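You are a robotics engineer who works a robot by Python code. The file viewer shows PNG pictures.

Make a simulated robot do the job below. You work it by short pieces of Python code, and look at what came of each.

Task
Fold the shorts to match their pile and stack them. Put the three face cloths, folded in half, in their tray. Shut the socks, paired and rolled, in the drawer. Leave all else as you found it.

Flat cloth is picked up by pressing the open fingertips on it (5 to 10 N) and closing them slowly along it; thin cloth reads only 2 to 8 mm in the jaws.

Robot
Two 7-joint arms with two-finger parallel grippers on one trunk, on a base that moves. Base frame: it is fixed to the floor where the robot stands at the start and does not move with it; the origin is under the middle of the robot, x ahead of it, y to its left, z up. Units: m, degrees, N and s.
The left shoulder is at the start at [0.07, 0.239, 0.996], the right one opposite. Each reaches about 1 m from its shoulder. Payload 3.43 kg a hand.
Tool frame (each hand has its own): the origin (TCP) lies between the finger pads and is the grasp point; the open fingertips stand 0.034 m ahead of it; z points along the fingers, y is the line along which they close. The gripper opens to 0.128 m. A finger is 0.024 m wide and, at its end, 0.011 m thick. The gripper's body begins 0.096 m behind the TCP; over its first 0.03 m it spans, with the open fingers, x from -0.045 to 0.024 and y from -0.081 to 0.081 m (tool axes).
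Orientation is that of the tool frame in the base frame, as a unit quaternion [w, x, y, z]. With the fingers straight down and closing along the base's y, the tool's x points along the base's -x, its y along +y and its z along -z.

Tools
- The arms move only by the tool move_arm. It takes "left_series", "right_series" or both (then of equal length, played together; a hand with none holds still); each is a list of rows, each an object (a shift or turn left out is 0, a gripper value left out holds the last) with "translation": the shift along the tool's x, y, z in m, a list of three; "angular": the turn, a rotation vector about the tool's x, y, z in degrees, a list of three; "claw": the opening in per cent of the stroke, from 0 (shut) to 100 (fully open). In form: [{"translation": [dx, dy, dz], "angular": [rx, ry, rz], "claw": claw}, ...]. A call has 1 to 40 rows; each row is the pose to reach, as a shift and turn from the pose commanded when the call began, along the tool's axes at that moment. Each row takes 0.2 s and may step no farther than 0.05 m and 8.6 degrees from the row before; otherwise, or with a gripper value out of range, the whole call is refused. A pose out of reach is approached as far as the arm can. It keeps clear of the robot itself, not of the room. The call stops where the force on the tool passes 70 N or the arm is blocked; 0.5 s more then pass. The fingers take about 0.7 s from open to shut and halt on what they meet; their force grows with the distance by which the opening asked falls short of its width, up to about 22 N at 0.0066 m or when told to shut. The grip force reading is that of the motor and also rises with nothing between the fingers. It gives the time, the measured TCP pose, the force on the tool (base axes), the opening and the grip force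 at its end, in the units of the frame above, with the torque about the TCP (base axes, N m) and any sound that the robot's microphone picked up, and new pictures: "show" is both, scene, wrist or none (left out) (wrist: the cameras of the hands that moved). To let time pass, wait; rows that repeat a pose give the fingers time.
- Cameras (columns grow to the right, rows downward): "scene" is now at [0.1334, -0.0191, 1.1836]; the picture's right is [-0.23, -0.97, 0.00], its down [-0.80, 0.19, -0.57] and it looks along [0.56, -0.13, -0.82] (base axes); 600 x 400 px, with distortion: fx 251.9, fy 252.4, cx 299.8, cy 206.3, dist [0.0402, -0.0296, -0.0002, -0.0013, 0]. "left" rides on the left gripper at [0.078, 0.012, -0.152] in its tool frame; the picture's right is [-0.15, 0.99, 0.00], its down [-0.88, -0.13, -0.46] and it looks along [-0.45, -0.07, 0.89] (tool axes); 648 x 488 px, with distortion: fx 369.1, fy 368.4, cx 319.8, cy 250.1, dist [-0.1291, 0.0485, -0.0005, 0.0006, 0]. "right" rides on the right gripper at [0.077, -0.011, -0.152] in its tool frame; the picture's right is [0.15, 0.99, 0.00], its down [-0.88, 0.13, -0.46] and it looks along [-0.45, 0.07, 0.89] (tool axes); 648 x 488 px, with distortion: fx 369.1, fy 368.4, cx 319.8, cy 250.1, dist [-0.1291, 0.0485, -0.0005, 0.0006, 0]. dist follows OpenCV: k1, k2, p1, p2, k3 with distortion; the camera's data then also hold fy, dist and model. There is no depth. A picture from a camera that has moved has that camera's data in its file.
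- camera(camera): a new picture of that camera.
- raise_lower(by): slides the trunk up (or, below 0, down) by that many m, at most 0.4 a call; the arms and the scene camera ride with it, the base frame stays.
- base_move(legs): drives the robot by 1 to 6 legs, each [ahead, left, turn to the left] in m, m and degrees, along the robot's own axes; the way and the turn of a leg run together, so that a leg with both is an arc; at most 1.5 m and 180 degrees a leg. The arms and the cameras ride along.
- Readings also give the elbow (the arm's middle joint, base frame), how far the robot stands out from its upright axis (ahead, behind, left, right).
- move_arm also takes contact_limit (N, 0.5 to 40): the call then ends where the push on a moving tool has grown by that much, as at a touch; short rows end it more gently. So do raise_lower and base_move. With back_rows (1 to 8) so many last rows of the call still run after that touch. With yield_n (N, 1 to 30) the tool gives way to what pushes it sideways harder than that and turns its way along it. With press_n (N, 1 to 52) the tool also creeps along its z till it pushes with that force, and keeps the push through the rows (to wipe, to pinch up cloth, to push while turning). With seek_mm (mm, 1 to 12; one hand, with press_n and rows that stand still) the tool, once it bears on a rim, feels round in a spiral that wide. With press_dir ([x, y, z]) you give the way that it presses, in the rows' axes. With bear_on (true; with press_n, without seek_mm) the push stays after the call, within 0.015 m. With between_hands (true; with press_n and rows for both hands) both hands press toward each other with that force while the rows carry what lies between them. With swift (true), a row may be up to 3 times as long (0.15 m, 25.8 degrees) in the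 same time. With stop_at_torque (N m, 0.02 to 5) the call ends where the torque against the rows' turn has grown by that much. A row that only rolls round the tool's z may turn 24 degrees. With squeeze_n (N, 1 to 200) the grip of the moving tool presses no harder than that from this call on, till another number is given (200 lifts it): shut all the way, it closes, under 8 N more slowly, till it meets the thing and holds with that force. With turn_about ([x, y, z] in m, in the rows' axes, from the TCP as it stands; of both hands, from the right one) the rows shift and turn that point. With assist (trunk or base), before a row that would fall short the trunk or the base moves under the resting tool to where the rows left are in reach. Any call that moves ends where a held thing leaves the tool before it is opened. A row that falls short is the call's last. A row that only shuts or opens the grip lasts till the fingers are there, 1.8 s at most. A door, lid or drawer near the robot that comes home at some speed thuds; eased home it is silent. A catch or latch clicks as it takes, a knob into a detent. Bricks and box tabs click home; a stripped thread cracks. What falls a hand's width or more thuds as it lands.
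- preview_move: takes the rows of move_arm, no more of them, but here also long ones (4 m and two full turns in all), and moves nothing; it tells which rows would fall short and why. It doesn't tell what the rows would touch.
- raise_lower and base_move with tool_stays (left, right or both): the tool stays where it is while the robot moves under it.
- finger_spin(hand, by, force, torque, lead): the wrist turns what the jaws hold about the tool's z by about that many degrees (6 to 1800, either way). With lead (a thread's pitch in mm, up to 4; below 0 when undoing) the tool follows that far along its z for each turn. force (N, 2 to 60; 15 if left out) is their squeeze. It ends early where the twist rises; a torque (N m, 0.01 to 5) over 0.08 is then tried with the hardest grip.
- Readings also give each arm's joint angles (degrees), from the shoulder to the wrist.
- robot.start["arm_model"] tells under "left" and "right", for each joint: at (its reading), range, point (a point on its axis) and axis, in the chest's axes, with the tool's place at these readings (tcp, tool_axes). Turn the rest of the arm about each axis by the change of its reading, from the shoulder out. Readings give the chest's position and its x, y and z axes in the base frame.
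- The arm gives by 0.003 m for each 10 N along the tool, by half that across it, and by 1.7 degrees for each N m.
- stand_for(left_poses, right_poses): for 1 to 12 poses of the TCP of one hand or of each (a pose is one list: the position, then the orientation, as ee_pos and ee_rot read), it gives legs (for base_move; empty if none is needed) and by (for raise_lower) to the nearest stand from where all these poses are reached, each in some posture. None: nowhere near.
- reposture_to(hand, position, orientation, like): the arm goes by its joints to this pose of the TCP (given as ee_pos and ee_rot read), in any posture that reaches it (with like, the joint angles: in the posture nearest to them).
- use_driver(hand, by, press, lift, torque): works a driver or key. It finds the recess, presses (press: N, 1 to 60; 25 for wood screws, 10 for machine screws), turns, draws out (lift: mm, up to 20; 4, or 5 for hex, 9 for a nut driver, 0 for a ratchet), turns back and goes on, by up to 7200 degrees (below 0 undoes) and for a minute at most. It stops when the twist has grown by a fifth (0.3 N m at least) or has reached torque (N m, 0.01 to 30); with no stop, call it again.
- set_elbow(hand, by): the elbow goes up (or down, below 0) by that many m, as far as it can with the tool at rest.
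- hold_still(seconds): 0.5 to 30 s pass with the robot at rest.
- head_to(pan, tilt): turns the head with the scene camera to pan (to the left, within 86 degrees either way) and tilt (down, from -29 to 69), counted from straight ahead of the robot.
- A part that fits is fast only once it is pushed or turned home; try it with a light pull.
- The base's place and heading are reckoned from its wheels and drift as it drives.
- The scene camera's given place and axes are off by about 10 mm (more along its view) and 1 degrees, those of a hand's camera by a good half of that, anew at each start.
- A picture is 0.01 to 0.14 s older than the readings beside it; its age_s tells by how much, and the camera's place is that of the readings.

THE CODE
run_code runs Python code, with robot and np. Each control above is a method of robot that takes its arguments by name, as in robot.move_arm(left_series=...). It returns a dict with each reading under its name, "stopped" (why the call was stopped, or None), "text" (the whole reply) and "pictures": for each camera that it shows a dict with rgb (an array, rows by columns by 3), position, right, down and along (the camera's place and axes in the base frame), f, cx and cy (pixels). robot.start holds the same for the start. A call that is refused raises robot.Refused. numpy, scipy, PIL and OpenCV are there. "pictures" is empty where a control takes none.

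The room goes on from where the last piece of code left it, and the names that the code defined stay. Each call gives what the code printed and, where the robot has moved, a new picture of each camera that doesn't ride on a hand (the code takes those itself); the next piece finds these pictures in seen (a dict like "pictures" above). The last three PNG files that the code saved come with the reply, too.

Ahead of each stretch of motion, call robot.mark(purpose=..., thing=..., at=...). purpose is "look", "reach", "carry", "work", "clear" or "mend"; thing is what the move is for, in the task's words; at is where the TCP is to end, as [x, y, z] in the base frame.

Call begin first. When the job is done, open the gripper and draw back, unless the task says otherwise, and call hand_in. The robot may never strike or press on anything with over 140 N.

Request:
begin()

```text
The code runs in /workdir/runs/start0.
time: 0.0
left_ee_pos: [0.5961, 0.2315, 0.899]
left_ee_rot: [-0.001, 0.0, 1.0, 0.0]
left_ft_force: [0.0, 0.0, 0.0]
left_ft_torque: [0.0, 0.0, 0.0]
left_gripper_width: 0.128
left_grip_force: 0.0
left_joint angles: [106.3, 42.2, -91.7, 101.2, 103.5, -96.6, 59.5]
left_elbow: [0.396, 0.503, 1.0911]
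right_ee_pos: [0.4388, -0.2835, 0.8981]
right_ee_rot: [0.0, -0.001, 1.0, -0.001]
right_ft_force: [0.0, 0.0, 0.0]
right_ft_torque: [0.0, 0.0, 0.0]
right_gripper_width: 0.128
right_grip_force: 0.1
right_joint angles: [109.4, 59.0, -88.1, 129.7, -70.5, 97.8, -107.8]
right_elbow: [0.304, -0.59, 1.08]
trunk travel left (down, up): [-0.477, 0.463]
robot x, y, heading: [0.0002, -0.0008, -0.2]
stands out: [0.65, 0.3, 0.58, 0.66]
chest position: [0.0038, -0.0003, 0.9961]
chest axes: [[1.0, 0.0, -0.0038], [0.0, 1.0, 0.0003], [0.0038, -0.0003, 1.0]]
head pan, tilt: [-13.3, 54.7]
at 0 s; pictures: scene
```

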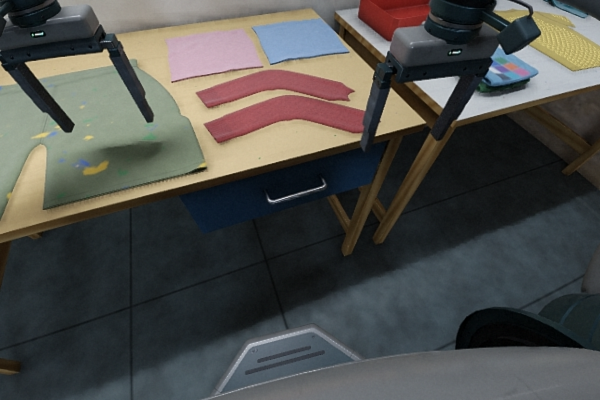

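```python
import json, cv2
from PIL import Image
print(robot.start.keys())
for k,v in robot.start.items():
    if k not in ('pictures','text'): print(k, v)
print([m for m in dir(robot) if not m.startswith('_')])
p=robot.start['pictures']['scene']
print({k:v for k,v in p.items() if k!='rgb'})
def save(p,name,s=2):
    im=Image.fromarray(p['rgb']) if isinstance(p,dict) else Image.fromarray(p)
    im=im.resize((int(im.width*s),int(im.height*s)),Image.BICUBIC); im.save(name)
for c in ['scene','left','right']:
    r=robot.camera(camera=c)
    q=r['pictures'][c]
    print({k:v for k,v in q.items() if k!='rgb'})
    save(q,c+'0.png')
```

```text
dict_keys(['stopped', 'text', 'time', 'left_ee_pos', 'left_ee_rot', 'left_ft_force', 'left_ft_torque', 'left_gripper_width', 'left_grip_force', 'left_joint angles', 'left_elbow', 'right_ee_pos', 'right_ee_rot', 'right_ft_force', 'right_ft_torque', 'right_gripper_width', 'right_grip_force', 'right_joint angles', 'right_elbow', 'trunk travel left (down, up)', 'robot x, y, heading', 'stands out', 'chest position', 'chest axes', 'head pan, tilt', 'pictures', 'arm_model'])
stopped None
time 0.0
left_ee_pos [0.5961, 0.2315, 0.899]
left_ee_rot [-0.001, 0.0, 1.0, 0.0]
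left_ft_force [0.0, 0.0, 0.0]
left_ft_torque [0.0, 0.0, 0.0]
left_gripper_width 0.128
left_grip_force 0.0
left_joint angles [106.3, 42.2, -91.7, 101.2, 103.5, -96.6, 59.5]
left_elbow [0.396, 0.503, 1.0911]
right_ee_pos [0.4388, -0.2835, 0.8981]
right_ee_rot [0.0, -0.001, 1.0, -0.001]
right_ft_force [0.0, 0.0, 0.0]
right_ft_torque [0.0, 0.0, 0.0]
right_gripper_width 0.128
right_grip_force 0.1
right_joint angles [109.4, 59.0, -88.1, 129.7, -70.5, 97.8, -107.8]
right_elbow [0.304, -0.59, 1.08]
trunk travel left (down, up) [-0.477, 0.463]
robot x, y, heading [0.0002, -0.0008, -0.2]
stands out [0.65, 0.3, 0.58, 0.66]
chest position [0.0038, -0.0003, 0.9961]
chest axes [[1.0, 0.0, -0.0038], [0.0, 1.0, 0.0003], [0.0038, -0.0003, 1.0]]
head pan, tilt [-13.3, 54.7]
arm_model {'left': {'at': [106.28, 42.23, -91.7, 101.16, 103.54, -96.6, 59.51], 'range': [[-66.0, 170.0], [-23.0, 147.0], [-147.0, 147.0], [2.0, 144.0], [-164.0, 164.0], [-115.0, 115.0], [-172.0, 172.0]], 'point': [[0.0662, 0.1636, 0.0006], [0.0662, 0.2398, 0.0005], [0.1575, 0.3262, 0.0275], [0.3917, 0.5036, 0.0958], [0.4727, 0.4282, 0.1164], [0.5878, 0.2322, 0.1436], [0.5881, 0.2322, 0.0886]], 'axis': [[0.0, -1.0, 0.0003], [-0.284, 0.0003, 0.9588], [-0.71, -0.6722, -0.21], [0.2647, 0.0217, -0.9641], [-0.5029, 0.8562, -0.1189], [-0.8619, -0.507, -0.0052], [-0.0064, 0.0007, 1.0]], 'slides': [False, False, False, False, False, False, False], 'tcp': [0.5893, 0.2321, -0.0924], 'tool_axes': [[-1.0, 0.0004, -0.0064], [0.0004, 1.0, -0.0007], [0.0064, -0.0007, -1.0]]}, 'right': {'at': [109.44, 58.96, -88.07, 129.75, -70.51, 97.75, -107.83], 'range': [[-66.0, 170.0], [-23.0, 147.0], [-147.0, 147.0], [2.0, 144.0], [-164.0, 164.0], [-115.0, 115.0], [-172.0, 172.0]], 'point': [[0.0662, -0.163, 0.0007], [0.0662, -0.2391, 0.0007], [0.1286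, -0.3492, 0.023], [0.3002, -0.5893, 0.0856], [0.3614, -0.4984, 0.1111], [0.4302, -0.2823, 0.1419], [0.4306, -0.2824, 0.0869]], 'axis': [[0.0, -1.0, 0.0003], [0.3364, -0.0003, -0.9417], [0.4856, -0.8568, 0.1737], [-0.3634, -0.017, 0.9315], [0.3008, 0.9441, 0.1346], [-0.9524, 0.3046, -0.0078], [0.0074, -0.0026, -1.0]], 'slides': [False, False, False, False, False, False, False], 'tcp': [0.432, -0.2829, -0.0941], 'tool_axes': [[-1.0, -0.0016, -0.0073], [-0.0016, 1.0, -0.0026], [0.0074, -0.0026, -1.0]]}}
['Refused', 'start']
{'position': array([ 0.1334, -0.0191,  1.1836]), 'right': array([-2.303e-01, -9.731e-01,  6.000e-04]), 'down': array([-0.7965,  0.1882, -0.5746]), 'along': array([ 0.5591, -0.1328, -0.8184]), 'f': 251.9, 'cx': 299.8, 'cy': 206.3, 'fy': 252.4, 'dist': array([ 0.0402, -0.0296, -0.0002, -0.0013,  0.    ]), 'model': 'radial', 'age_s': 0.022}
{'position': array([ 0.1334, -0.0191,  1.1836]), 'right': array([-2.303e-01, -9.731e-01,  6.000e-04]), 'down': array([-0.7965,  0.1882, -0.5746]), 'along': array([ 0.5591, -0.1328, -0.8184]), 'f': 251.9, 'cx': 299.8, 'cy': 206.3, 'fy': 252.4, 'dist': array([ 0.0402, -0.0296, -0.0002, -0.0013,  0.    ]), 'model': 'radial', 'age_s': 0.022}
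{'position': array([0.5181, 0.2427, 1.0514]), 'right': array([1.475e-01, 9.891e-01, 8.000e-04]), 'down': array([ 0.8809, -0.1317,  0.4546]), 'along': array([ 0.4497, -0.0664, -0.8907]), 'f': 369.1, 'cx': 319.8, 'cy': 250.1, 'fy': 368.4, 'dist': array([-0.1291,  0.0485, -0.0005,  0.0006,  0.    ]), 'model': 'radial', 'age_s': 0.046}
{'position': array([ 0.3614, -0.2945,  1.0507]), 'right': array([-0.1472,  0.9891, -0.0011]), 'down': array([0.8805, 0.1316, 0.4554]), 'along': array([ 0.4505,  0.066 , -0.8904]), 'f': 369.1, 'cx': 319.8, 'cy': 250.1, 'fy': 368.4, 'dist': array([-0.1291,  0.0485, -0.0005,  0.0006,  0.    ]), 'model': 'radial', 'age_s': 0.04}
at 0 s; pictures: scene0.png, left0.png, right0.png
```

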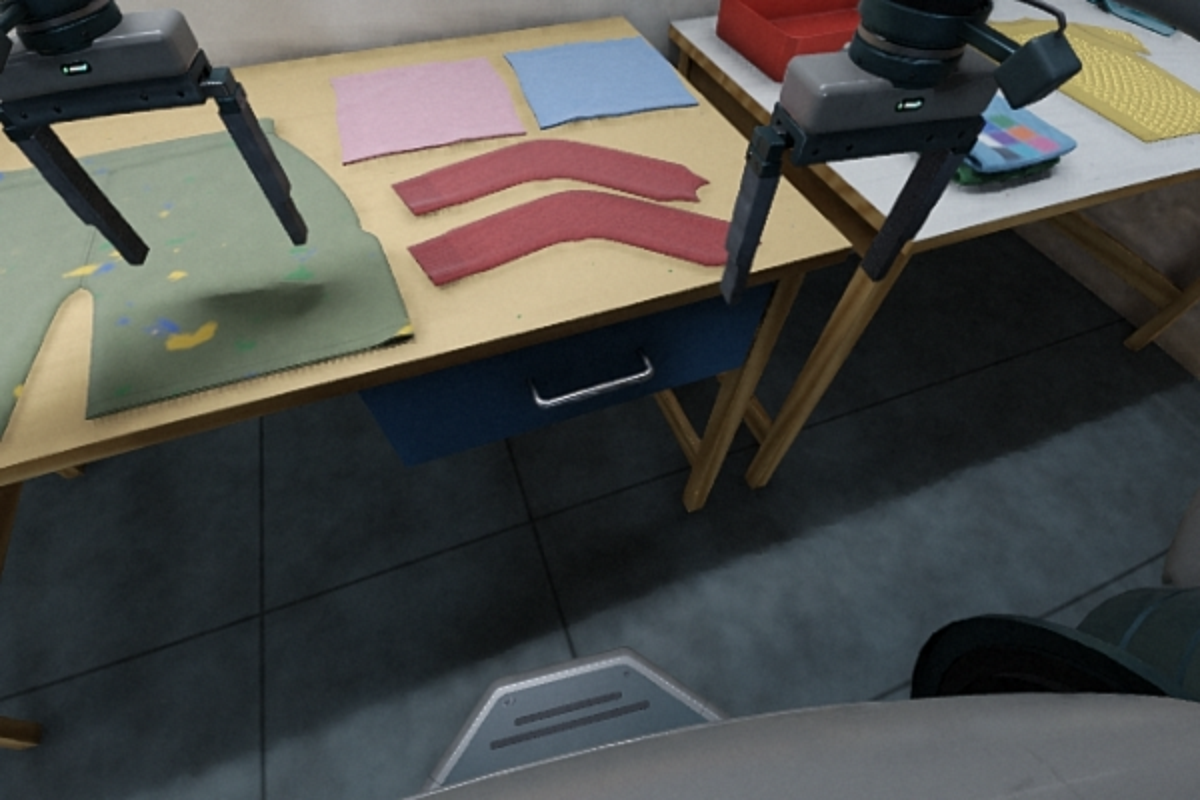

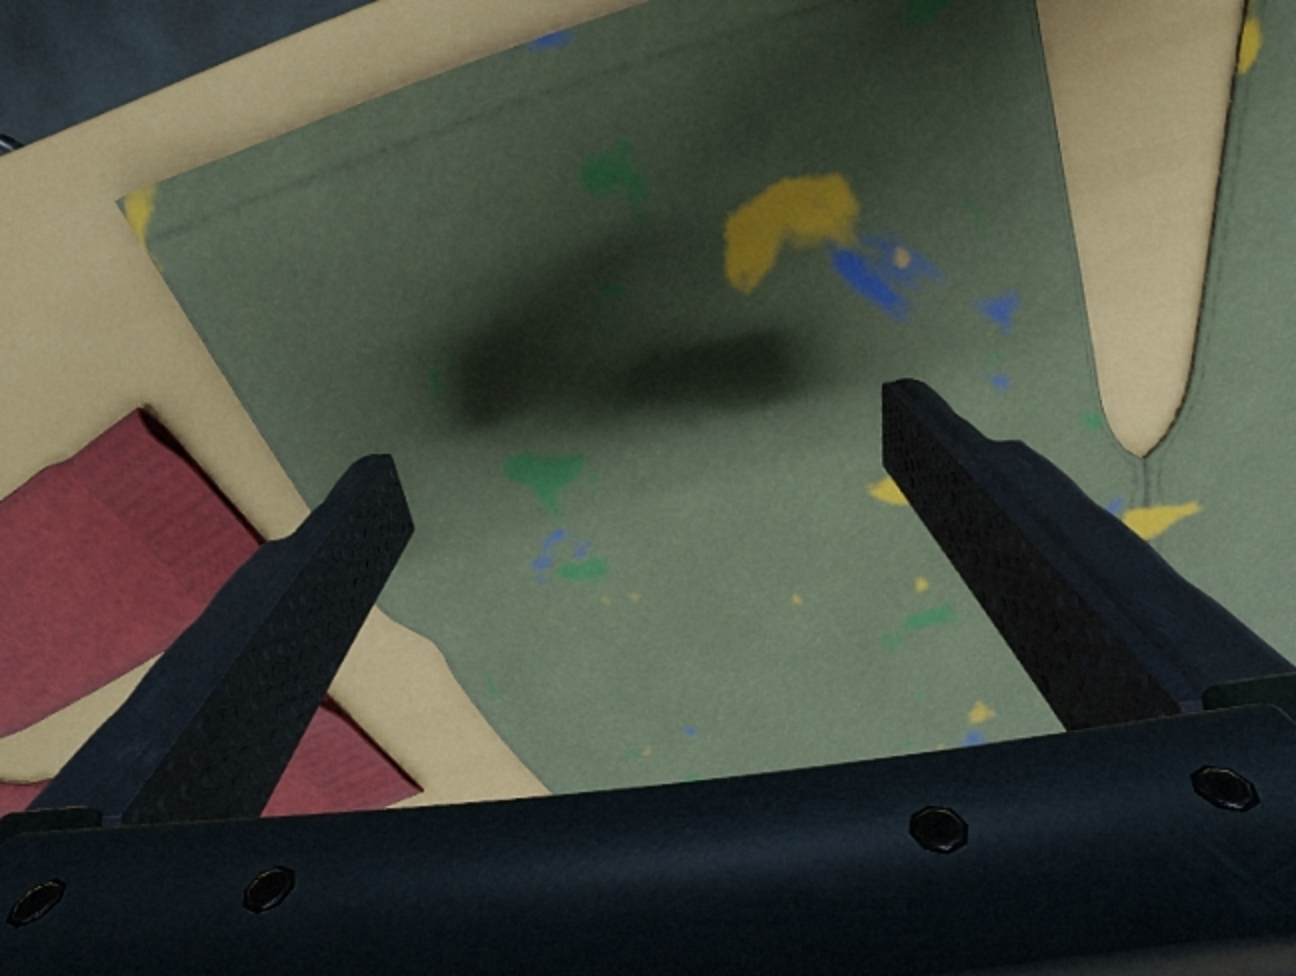

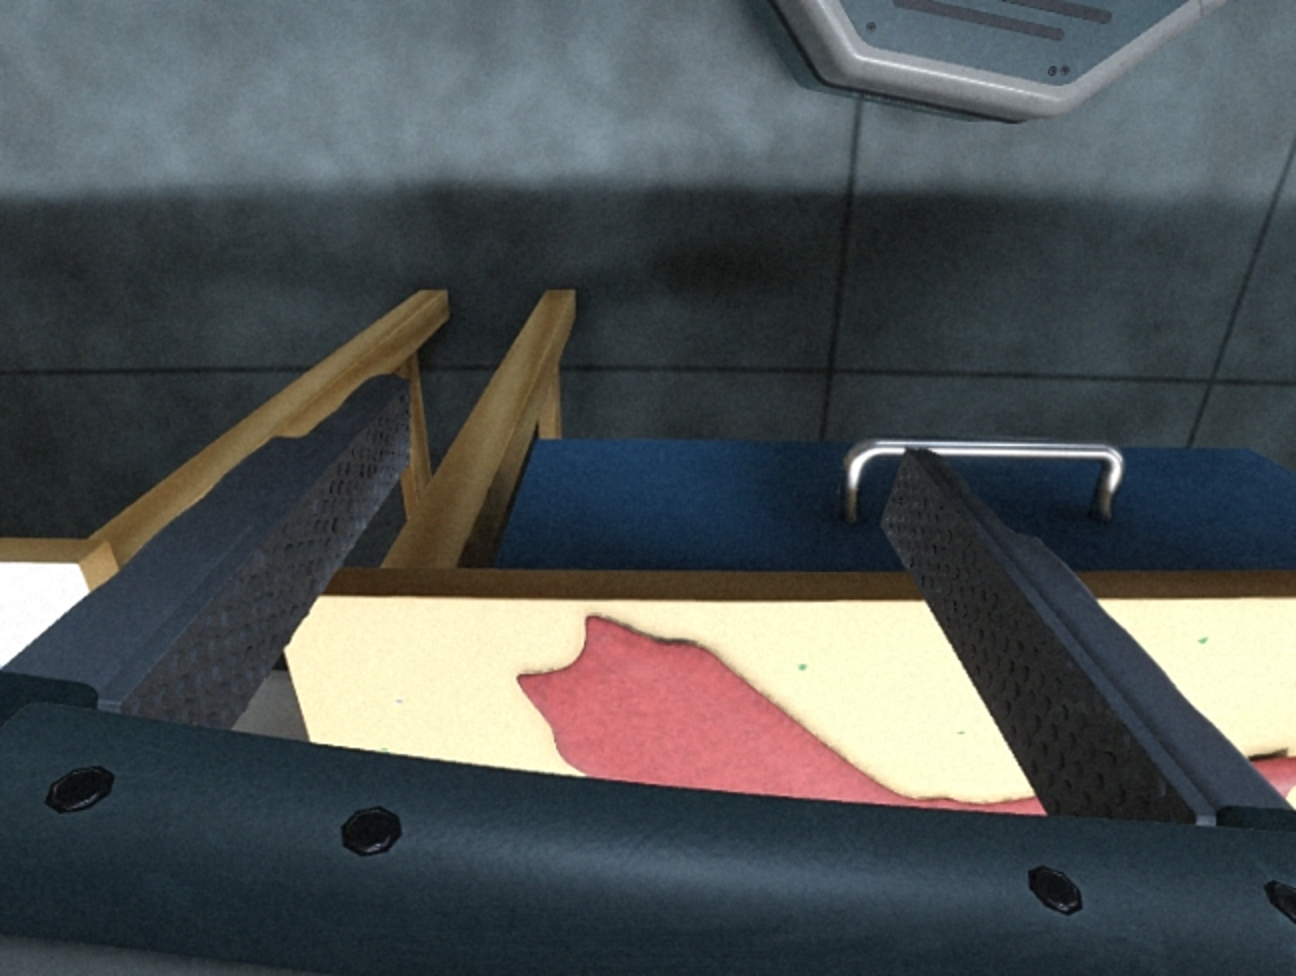

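```python
robot.mark(purpose="look", thing="shorts, their pile, face cloths and tray", at=[0.5961,0.2315,0.899])
P={}
r=robot.head_to(pan=35,tilt=40); P['L']=r['pictures']['scene']; save(P['L'],'a.png')
r=robot.head_to(pan=-45,tilt=38); P['R']=r['pictures']['scene']; save(P['R'],'b.png')
P['0']=robot.start['pictures']['scene']
print(r['text'])
```

```text
time: 3.5
left_ee_pos: [0.5962, 0.2314, 0.8991]
left_ee_rot: [-0.001, 0.0, 1.0, 0.0]
left_ft_force: [0.0, -0.2, 0.0]
left_ft_torque: [0.02, -0.01, -0.01]
left_gripper_width: 0.128
left_grip_force: 0.0
left_joint angles: [106.3, 42.2, -91.7, 101.1, 103.6, -96.7, 59.5]
left_elbow: [0.396, 0.503, 1.0911]
right_ee_pos: [0.4388, -0.2836, 0.8982]
right_ee_rot: [-0.001, -0.001, 1.0, -0.001]
right_ft_force: [0.1, 0.0, -0.2]
right_ft_torque: [0.01, 0.02, 0.01]
right_gripper_width: 0.128
right_grip_force: 0.1
right_joint angles: [109.4, 59.0, -88.1, 129.7, -70.5, 97.8, -107.9]
right_elbow: [0.304, -0.59, 1.08]
trunk travel left (down, up): [-0.477, 0.463]
robot x, y, heading: [0.0002, -0.0008, -0.2]
stands out: [0.65, 0.3, 0.58, 0.66]
chest position: [0.0038, -0.0003, 0.9961]
chest axes: [[1.0, 0.0, -0.0038], [0.0, 1.0, 0.0003], [0.0038, -0.0003, 1.0]]
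head pan, tilt: [-44.9, 37.9]
at 3 s; pictures: scene, a.png, b.png
```

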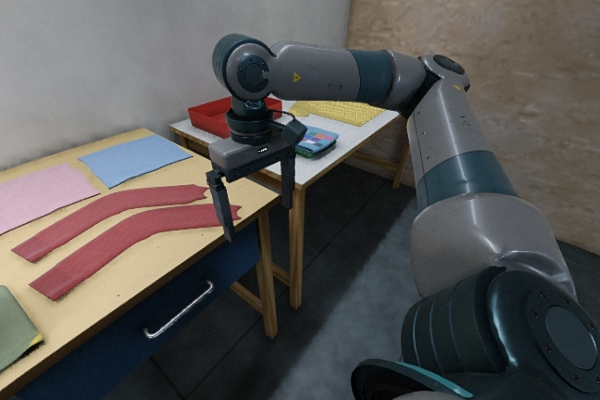

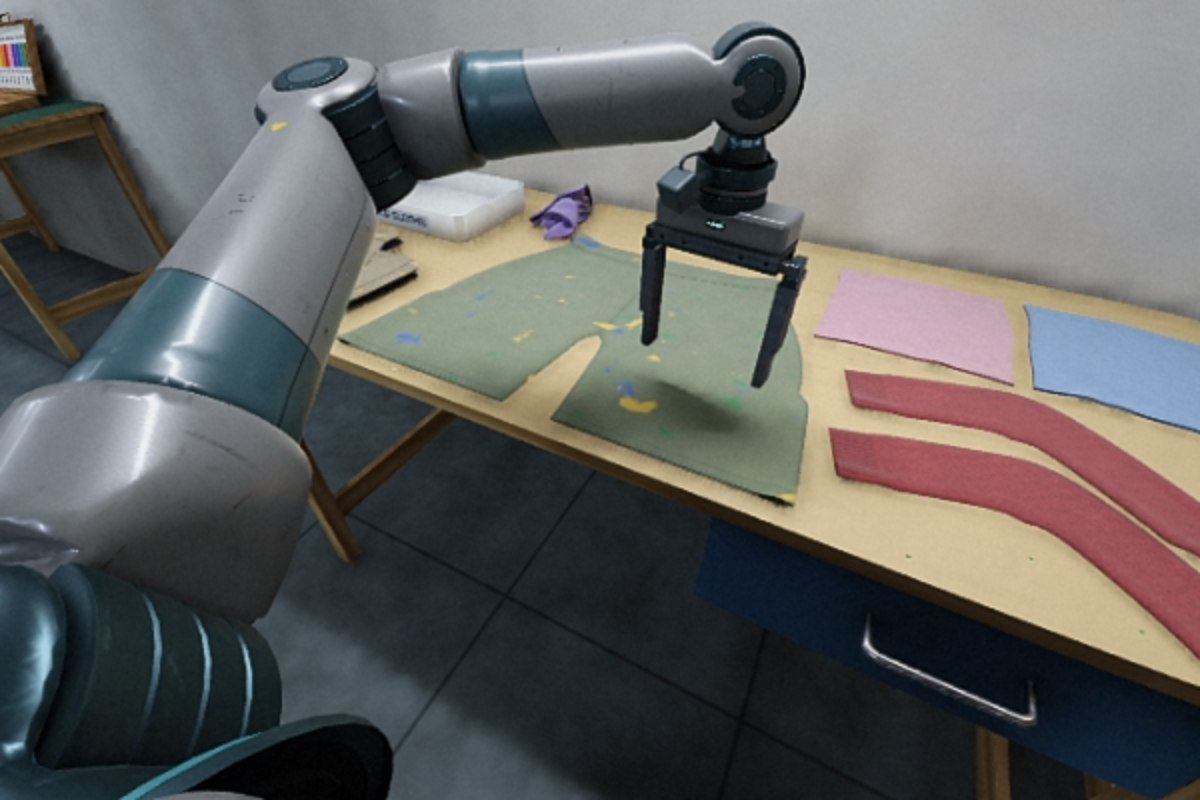

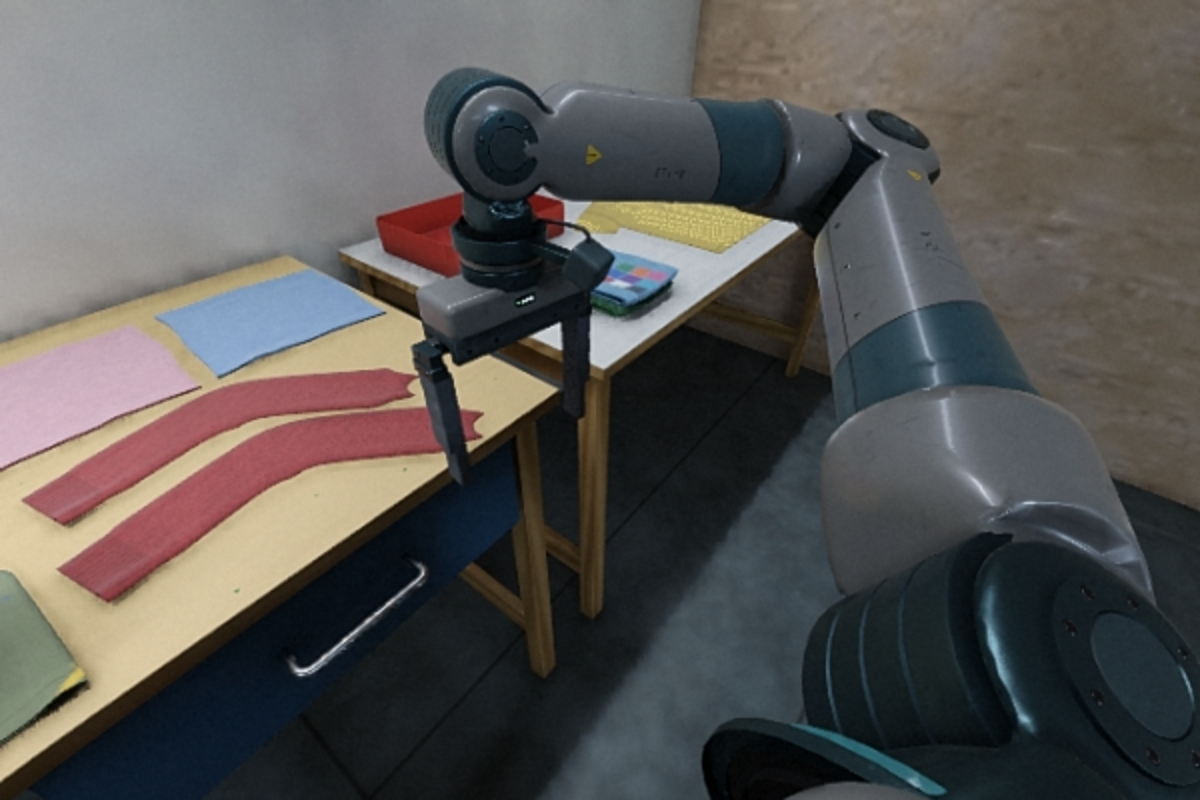

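```python
from scipy.spatial.transform import Rotation as Rot
for c in ['left','right']:
    P[c+'0']=robot.camera(camera=c)['pictures'][c]
def Kof(p): return np.array([[p['f'],0,p['cx']],[0,p.get('fy',p['f']),p['cy']],[0,0,1.]])
def Rof(p):
    R=np.stack([p['right'],p['down'],p['along']],1); u,s,vt=np.linalg.svd(R); return u@vt
def ray(p,uv):
    uv=np.array(uv,float).reshape(-1,1,2)
    n=cv2.undistortPointsIter(uv,Kof(p),np.array(p['dist'],float),None,None,(3,50,1e-9)).reshape(-1,2)
    d=np.c_[n,np.ones(len(n))]@Rof(p).T
    return d/np.linalg.norm(d,axis=1,keepdims=True)
def onz(p,uv,z):
    d=ray(p,uv); o=np.array(p['position']); t=(z-o[2])/d[:,2]
    return (o+d*t[:,None]).squeeze()
def proj(p,X):
    X=np.array(X,float).reshape(-1,3); c=(X-p['position'])@Rof(p)
    uv,_=cv2.projectPoints(c,np.zeros(3),np.zeros(3),Kof(p),np.array(p['dist'],float))
    return uv.reshape(-1,2)
def tri(obs):
    A=np.zeros((3,3));b=np.zeros(3);L=[]
    for p,uv in obs:
        d=ray(p,uv)[0];M=np.eye(3)-np.outer(d,d);A+=M;b+=M@p['position'];L.append((M,p['position']))
    X=np.linalg.solve(A,b); return X,[round(float(np.linalg.norm(M@(X-o))),4) for M,o in L]
np.set_printoptions(precision=4,suppress=True)
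h=lambda x,y:(x/2-.25,y/2-.25)
print('shorts corner',tri([(P['0'],h(413,334)),(P['left0'],h(118,201)),(P['L'],h(795,500))]))
print('crotch',tri([(P['0'],h(82,289)),(P['left0'],h(1145,457)),(P['L'],h(597,336))]))
print('sock cuff',tri([(P['0'],h(438,286)),(P['left0'],h(140,407)),(P['L'],h(838,477))]))
print('sock toe',tri([(P['R'],h(478,437)),(P['right0'],h(590,616))]))
print('handle',tri([(P['0'],h(541,406)),(P['right0'],h(1118,452))]))
print('handle',tri([(P['0'],h(652,375)),(P['right0'],h(855,449))]))
```

```text
shorts corner (array([0.5091, 0.0815, 0.8229]), [0.0048, 0.0015, 0.0033])
crotch (array([0.6399, 0.4046, 0.8298]), [0.0065, 0.0028, 0.008])
sock cuff (array([0.5745, 0.0552, 0.8178]), [0.0074, 0.0014, 0.006])
sock toe (array([ 0.534 , -0.2866,  0.8234]), [0.0058, 0.0058])
handle (array([ 0.4673, -0.0327,  0.7242]), [0.004, 0.004])
handle (array([ 0.4874, -0.168 ,  0.7192]), [0.0025, 0.0025])
at 3 s; pictures: none, as the robot has not moved
```

```python
def topview(p,z,xr,yr,res=0.0015,grid=0.1,T=None,name=None):
    # rows: x descending (far at top); cols: y descending (left at left)
    xs=np.arange(xr[1],xr[0],-res); ys=np.arange(yr[1],yr[0],-res)
    X,Y=np.meshgrid(xs,ys,indexing='ij')
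    W=np.c_[X.ravel(),Y.ravel(),np.full(X.size,z)]
    if T is not None: W=T(W)
    c=(W-p['position'])@Rof(p)
    ok=c[:,2]>0.02
    a=c[:,0]/np.maximum(c[:,2],1e-3);b=c[:,1]/np.maximum(c[:,2],1e-3);r2=a*a+b*b
    k1,k2,p1,p2,k3=p['dist']; rad=1+k1*r2+k2*r2*r2
    ok&=r2<2.3
    u=p['f']*(a*rad+2*p1*a*b+p2*(r2+2*a*a))+p['cx']; v=p['fy']*(b*rad+p1*(r2+2*b*b)+2*p2*a*b)+p['cy']
    u[~ok]=-10;v[~ok]=-10
    im=cv2.remap(p['rgb'],u.reshape(X.shape).astype(np.float32),v.reshape(X.shape).astype(np.float32),cv2.INTER_CUBIC)
    im=np.ascontiguousarray(im)
    if grid:
        ov=im.copy()
        for x in np.arange(np.ceil(xr[0]/grid)*grid,xr[1],grid):
            r=int(round((xr[1]-x)/res)); cv2.line(ov,(0,r),(im.shape[1],r),(255,255,255),1); cv2.putText(im,'%.2f'%x,(2,r-2),0,0.42,(255,60,0),1);cv2.putText(ov,'%.2f'%x,(2,r-2),0,0.42,(255,60,0),1)
        for y in np.arange(np.ceil(yr[0]/grid)*grid,yr[1],grid):
            cc=int(round((yr[1]-y)/res)); cv2.line(ov,(cc,0),(cc,im.shape[0]),(255,255,255),1); cv2.putText(im,'%.2f'%y,(cc+2,12),0,0.42,(255,60,0),1); cv2.putText(ov,'%.2f'%y,(cc+2,12),0,0.42,(255,60,0),1)
        im=cv2.addWeighted(im,0.7,ov,0.3,0)
    if name: Image.fromarray(im).save(name)
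    return im
topview(P['0'],0.82,(0.3,1.2),(-1.1,0.7),name='a.png');topview(P['L'],0.82,(0.25,1.2),(-0.3,1.5),name='b.png')
Image.fromarray(P['L']['rgb'][70:170,160:320]).resize((1280,800),Image.BICUBIC).save('c.png')
```

```text
at 3 s; pictures: a.png, b.png, c.png
```

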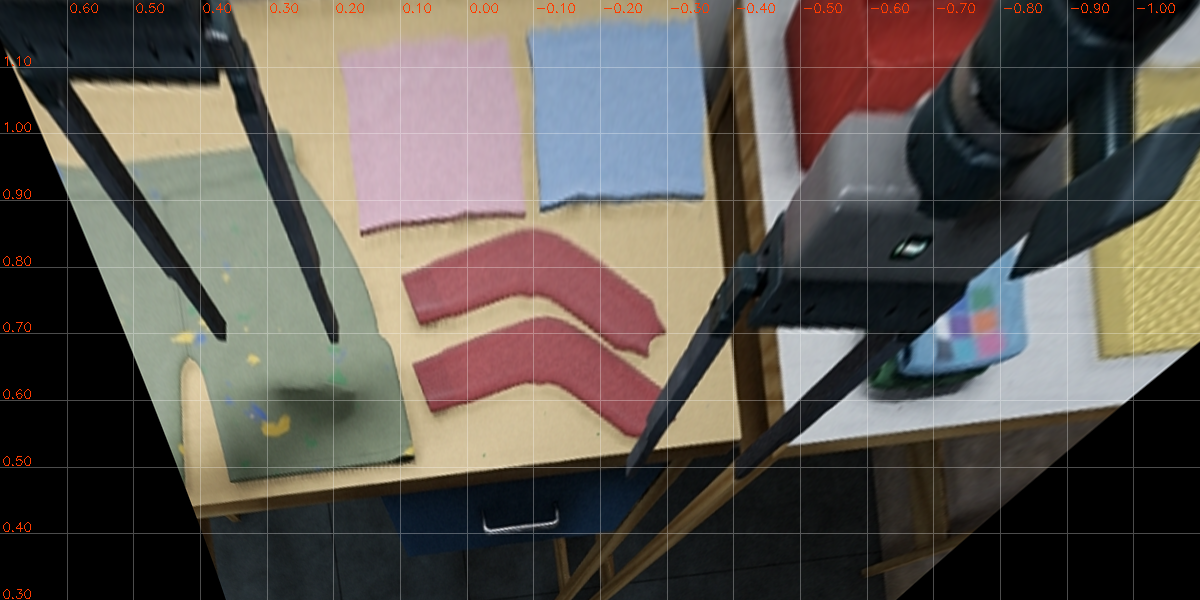

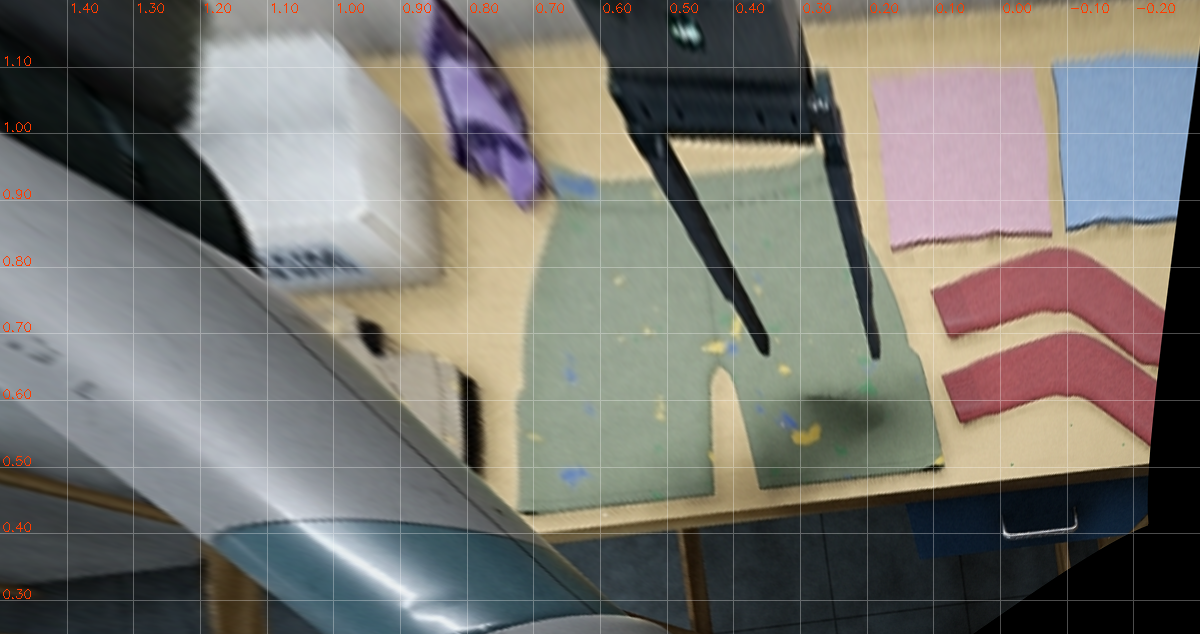

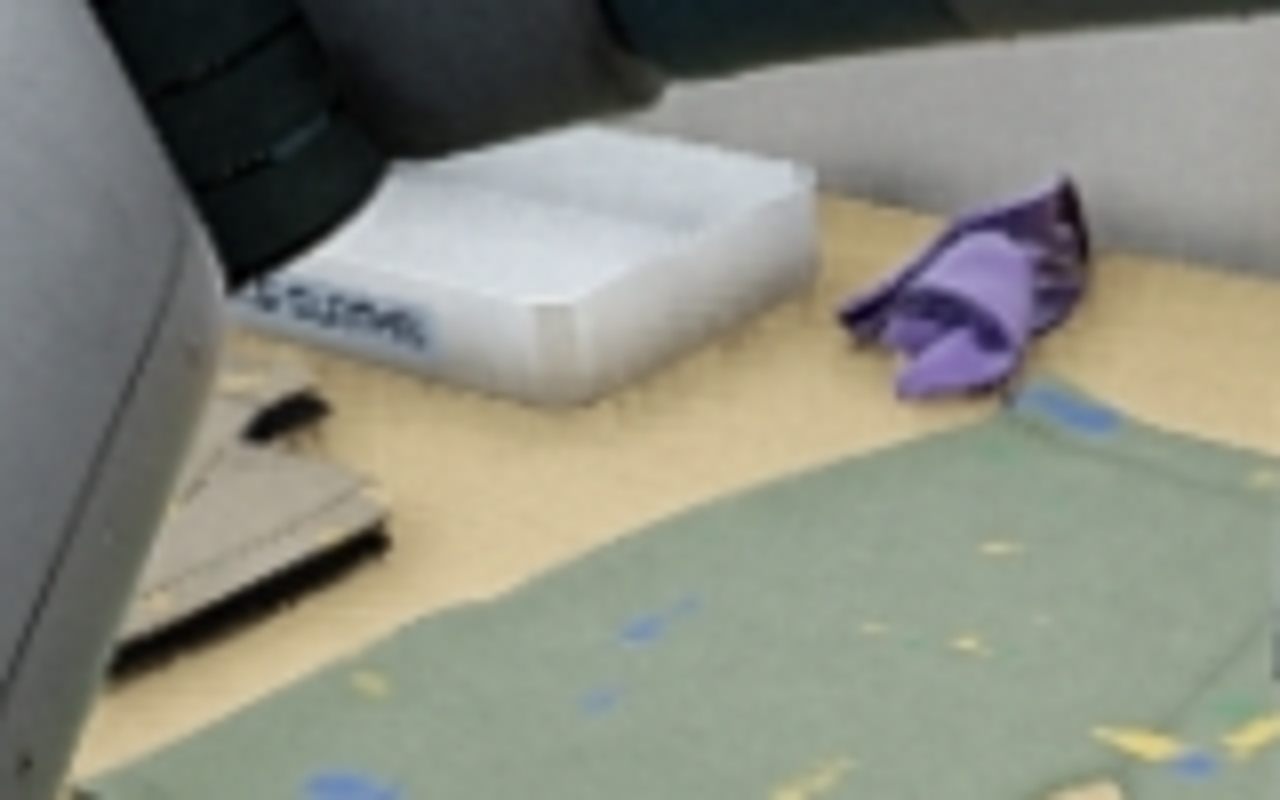

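```python
robot.mark(purpose="reach", thing="shorts", at=[0.69,0.70,1.15])
r=robot.raise_lower(by=0.25)
r=robot.base_move(legs=[[0.15,0.39,7.2]])
print(r['text'])
P['1R']=r['pictures']['scene']
robot.mark(purpose="look", thing="shorts and their pile", at=r['left_ee_pos'])
r=robot.head_to(pan=22,tilt=48); P['1L']=r['pictures']['scene']; save(P['1L'],'a.png')
for c in ['left','right']:
    P[c+'1']=robot.camera(camera=c)['pictures'][c]; save(P[c+'1'],c+'.png',1.5)
```

```text
time: 10.5
left_ee_pos: [0.6907, 0.7038, 1.1489]
left_ee_rot: [-0.001, -0.061, 0.998, 0.0]
left_ft_force: [0.3, 0.5, 0.0]
left_ft_torque: [-0.1, 0.05, 0.01]
left_gripper_width: 0.128
left_grip_force: 0.1
left_joint angles: [106.4, 42.3, -91.8, 101.3, 103.6, -96.6, 59.6]
left_elbow: [0.458, 0.95, 1.341]
right_ee_pos: [0.5974, 0.1732, 1.1483]
right_ee_rot: [-0.001, -0.062, 0.998, -0.001]
right_ft_force: [0.2, -0.1, 0.5]
right_ft_torque: [-0.01, 0.03, -0.01]
right_gripper_width: 0.128
right_grip_force: 0.0
right_joint angles: [109.5, 59.0, -88.0, 129.8, -70.4, 97.8, -107.8]
right_elbow: [0.501, -0.147, 1.33]
trunk travel left (down, up): [-0.726, 0.214]
robot x, y, heading: [0.1262, 0.4001, 7.1]
stands out: [0.65, 0.3, 0.58, 0.66]
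chest position: [0.1318, 0.4015, 1.2458]
chest axes: [[0.9925, 0.1218, -0.0036], [-0.1218, 0.9926, 0.0006], [0.0037, -0.0002, 1.0]]
head pan, tilt: [-44.9, 37.9]
at 12 s; pictures: scene, a.png, left.png, right.png
```

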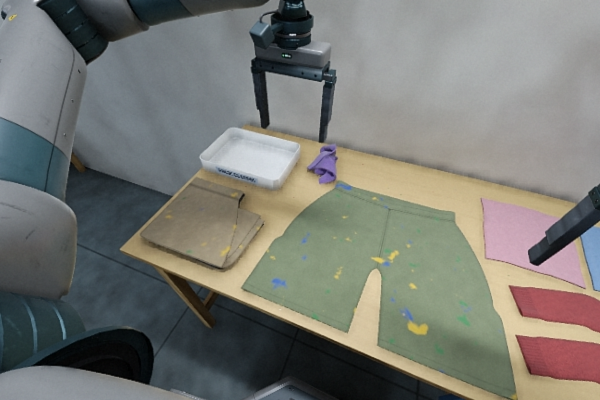

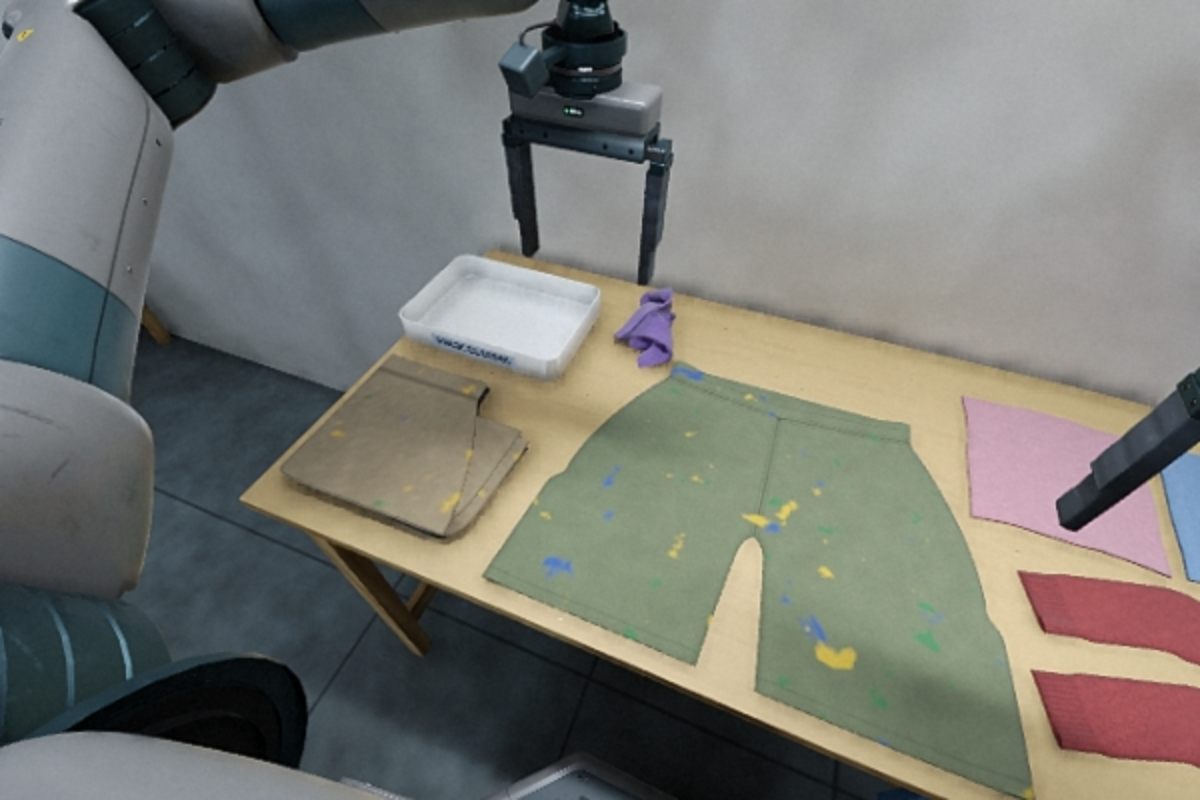

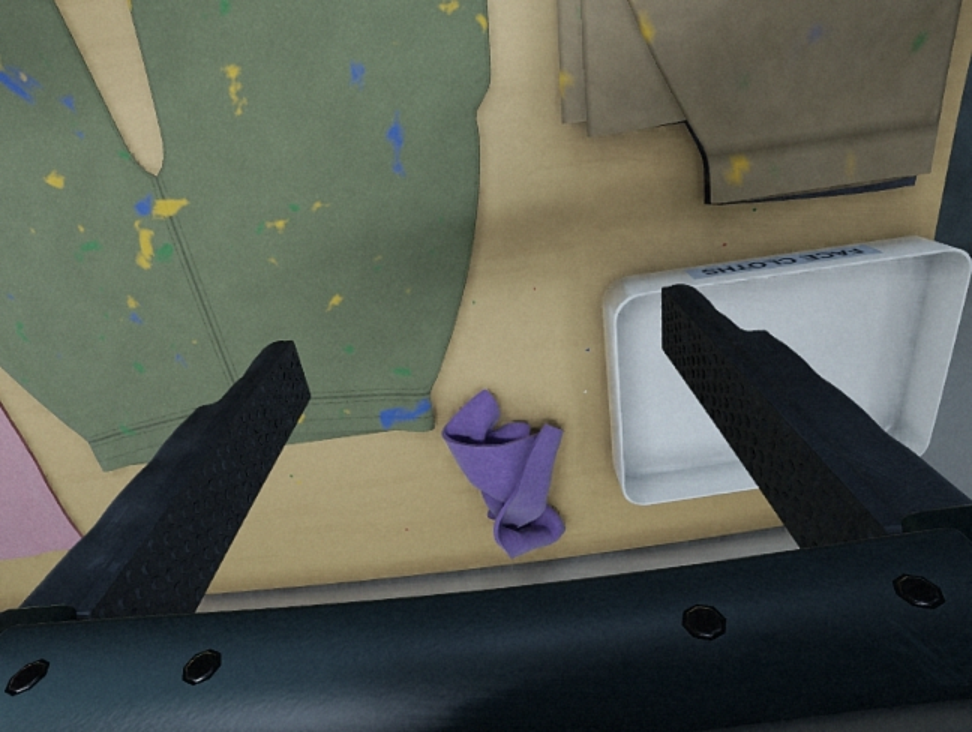

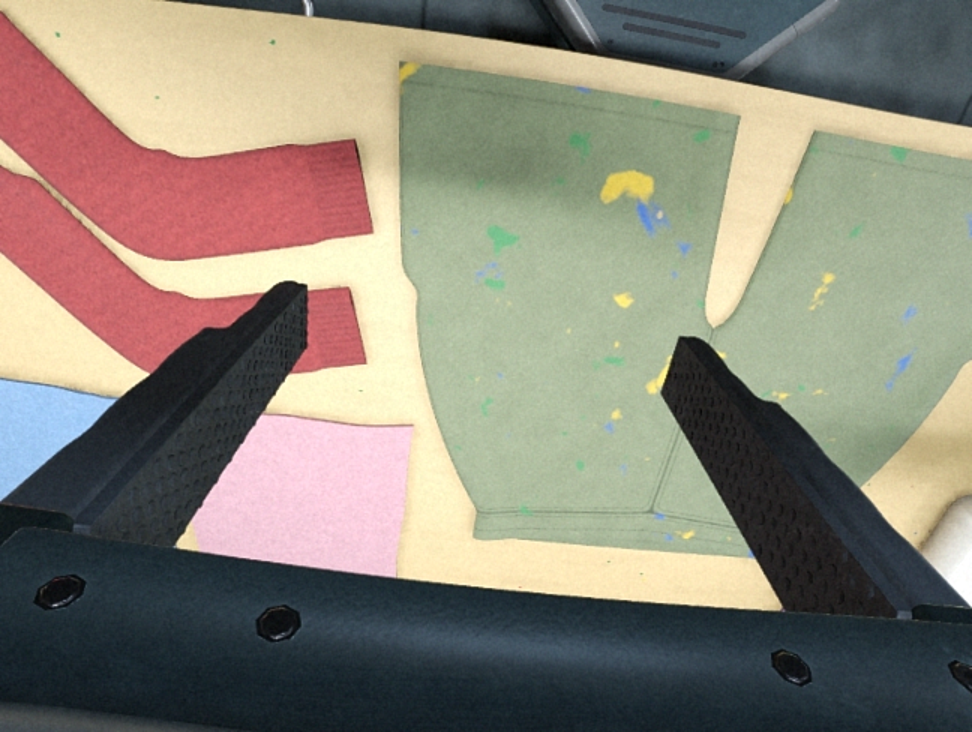

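```python
topview(P['1L'],0.82,(0.3,1.15),(0.0,1.3),res=0.001,name='a.png');topview(P['left1'],0.82,(0.3,1.15),(0.0,1.3),res=0.001,name='b.png')
Image.fromarray(P['1L']['rgb'][165:285,125:285]).resize((1280,960),Image.BICUBIC).save('c.png')
```

```text
at 12 s; pictures: a.png, b.png, c.png
```

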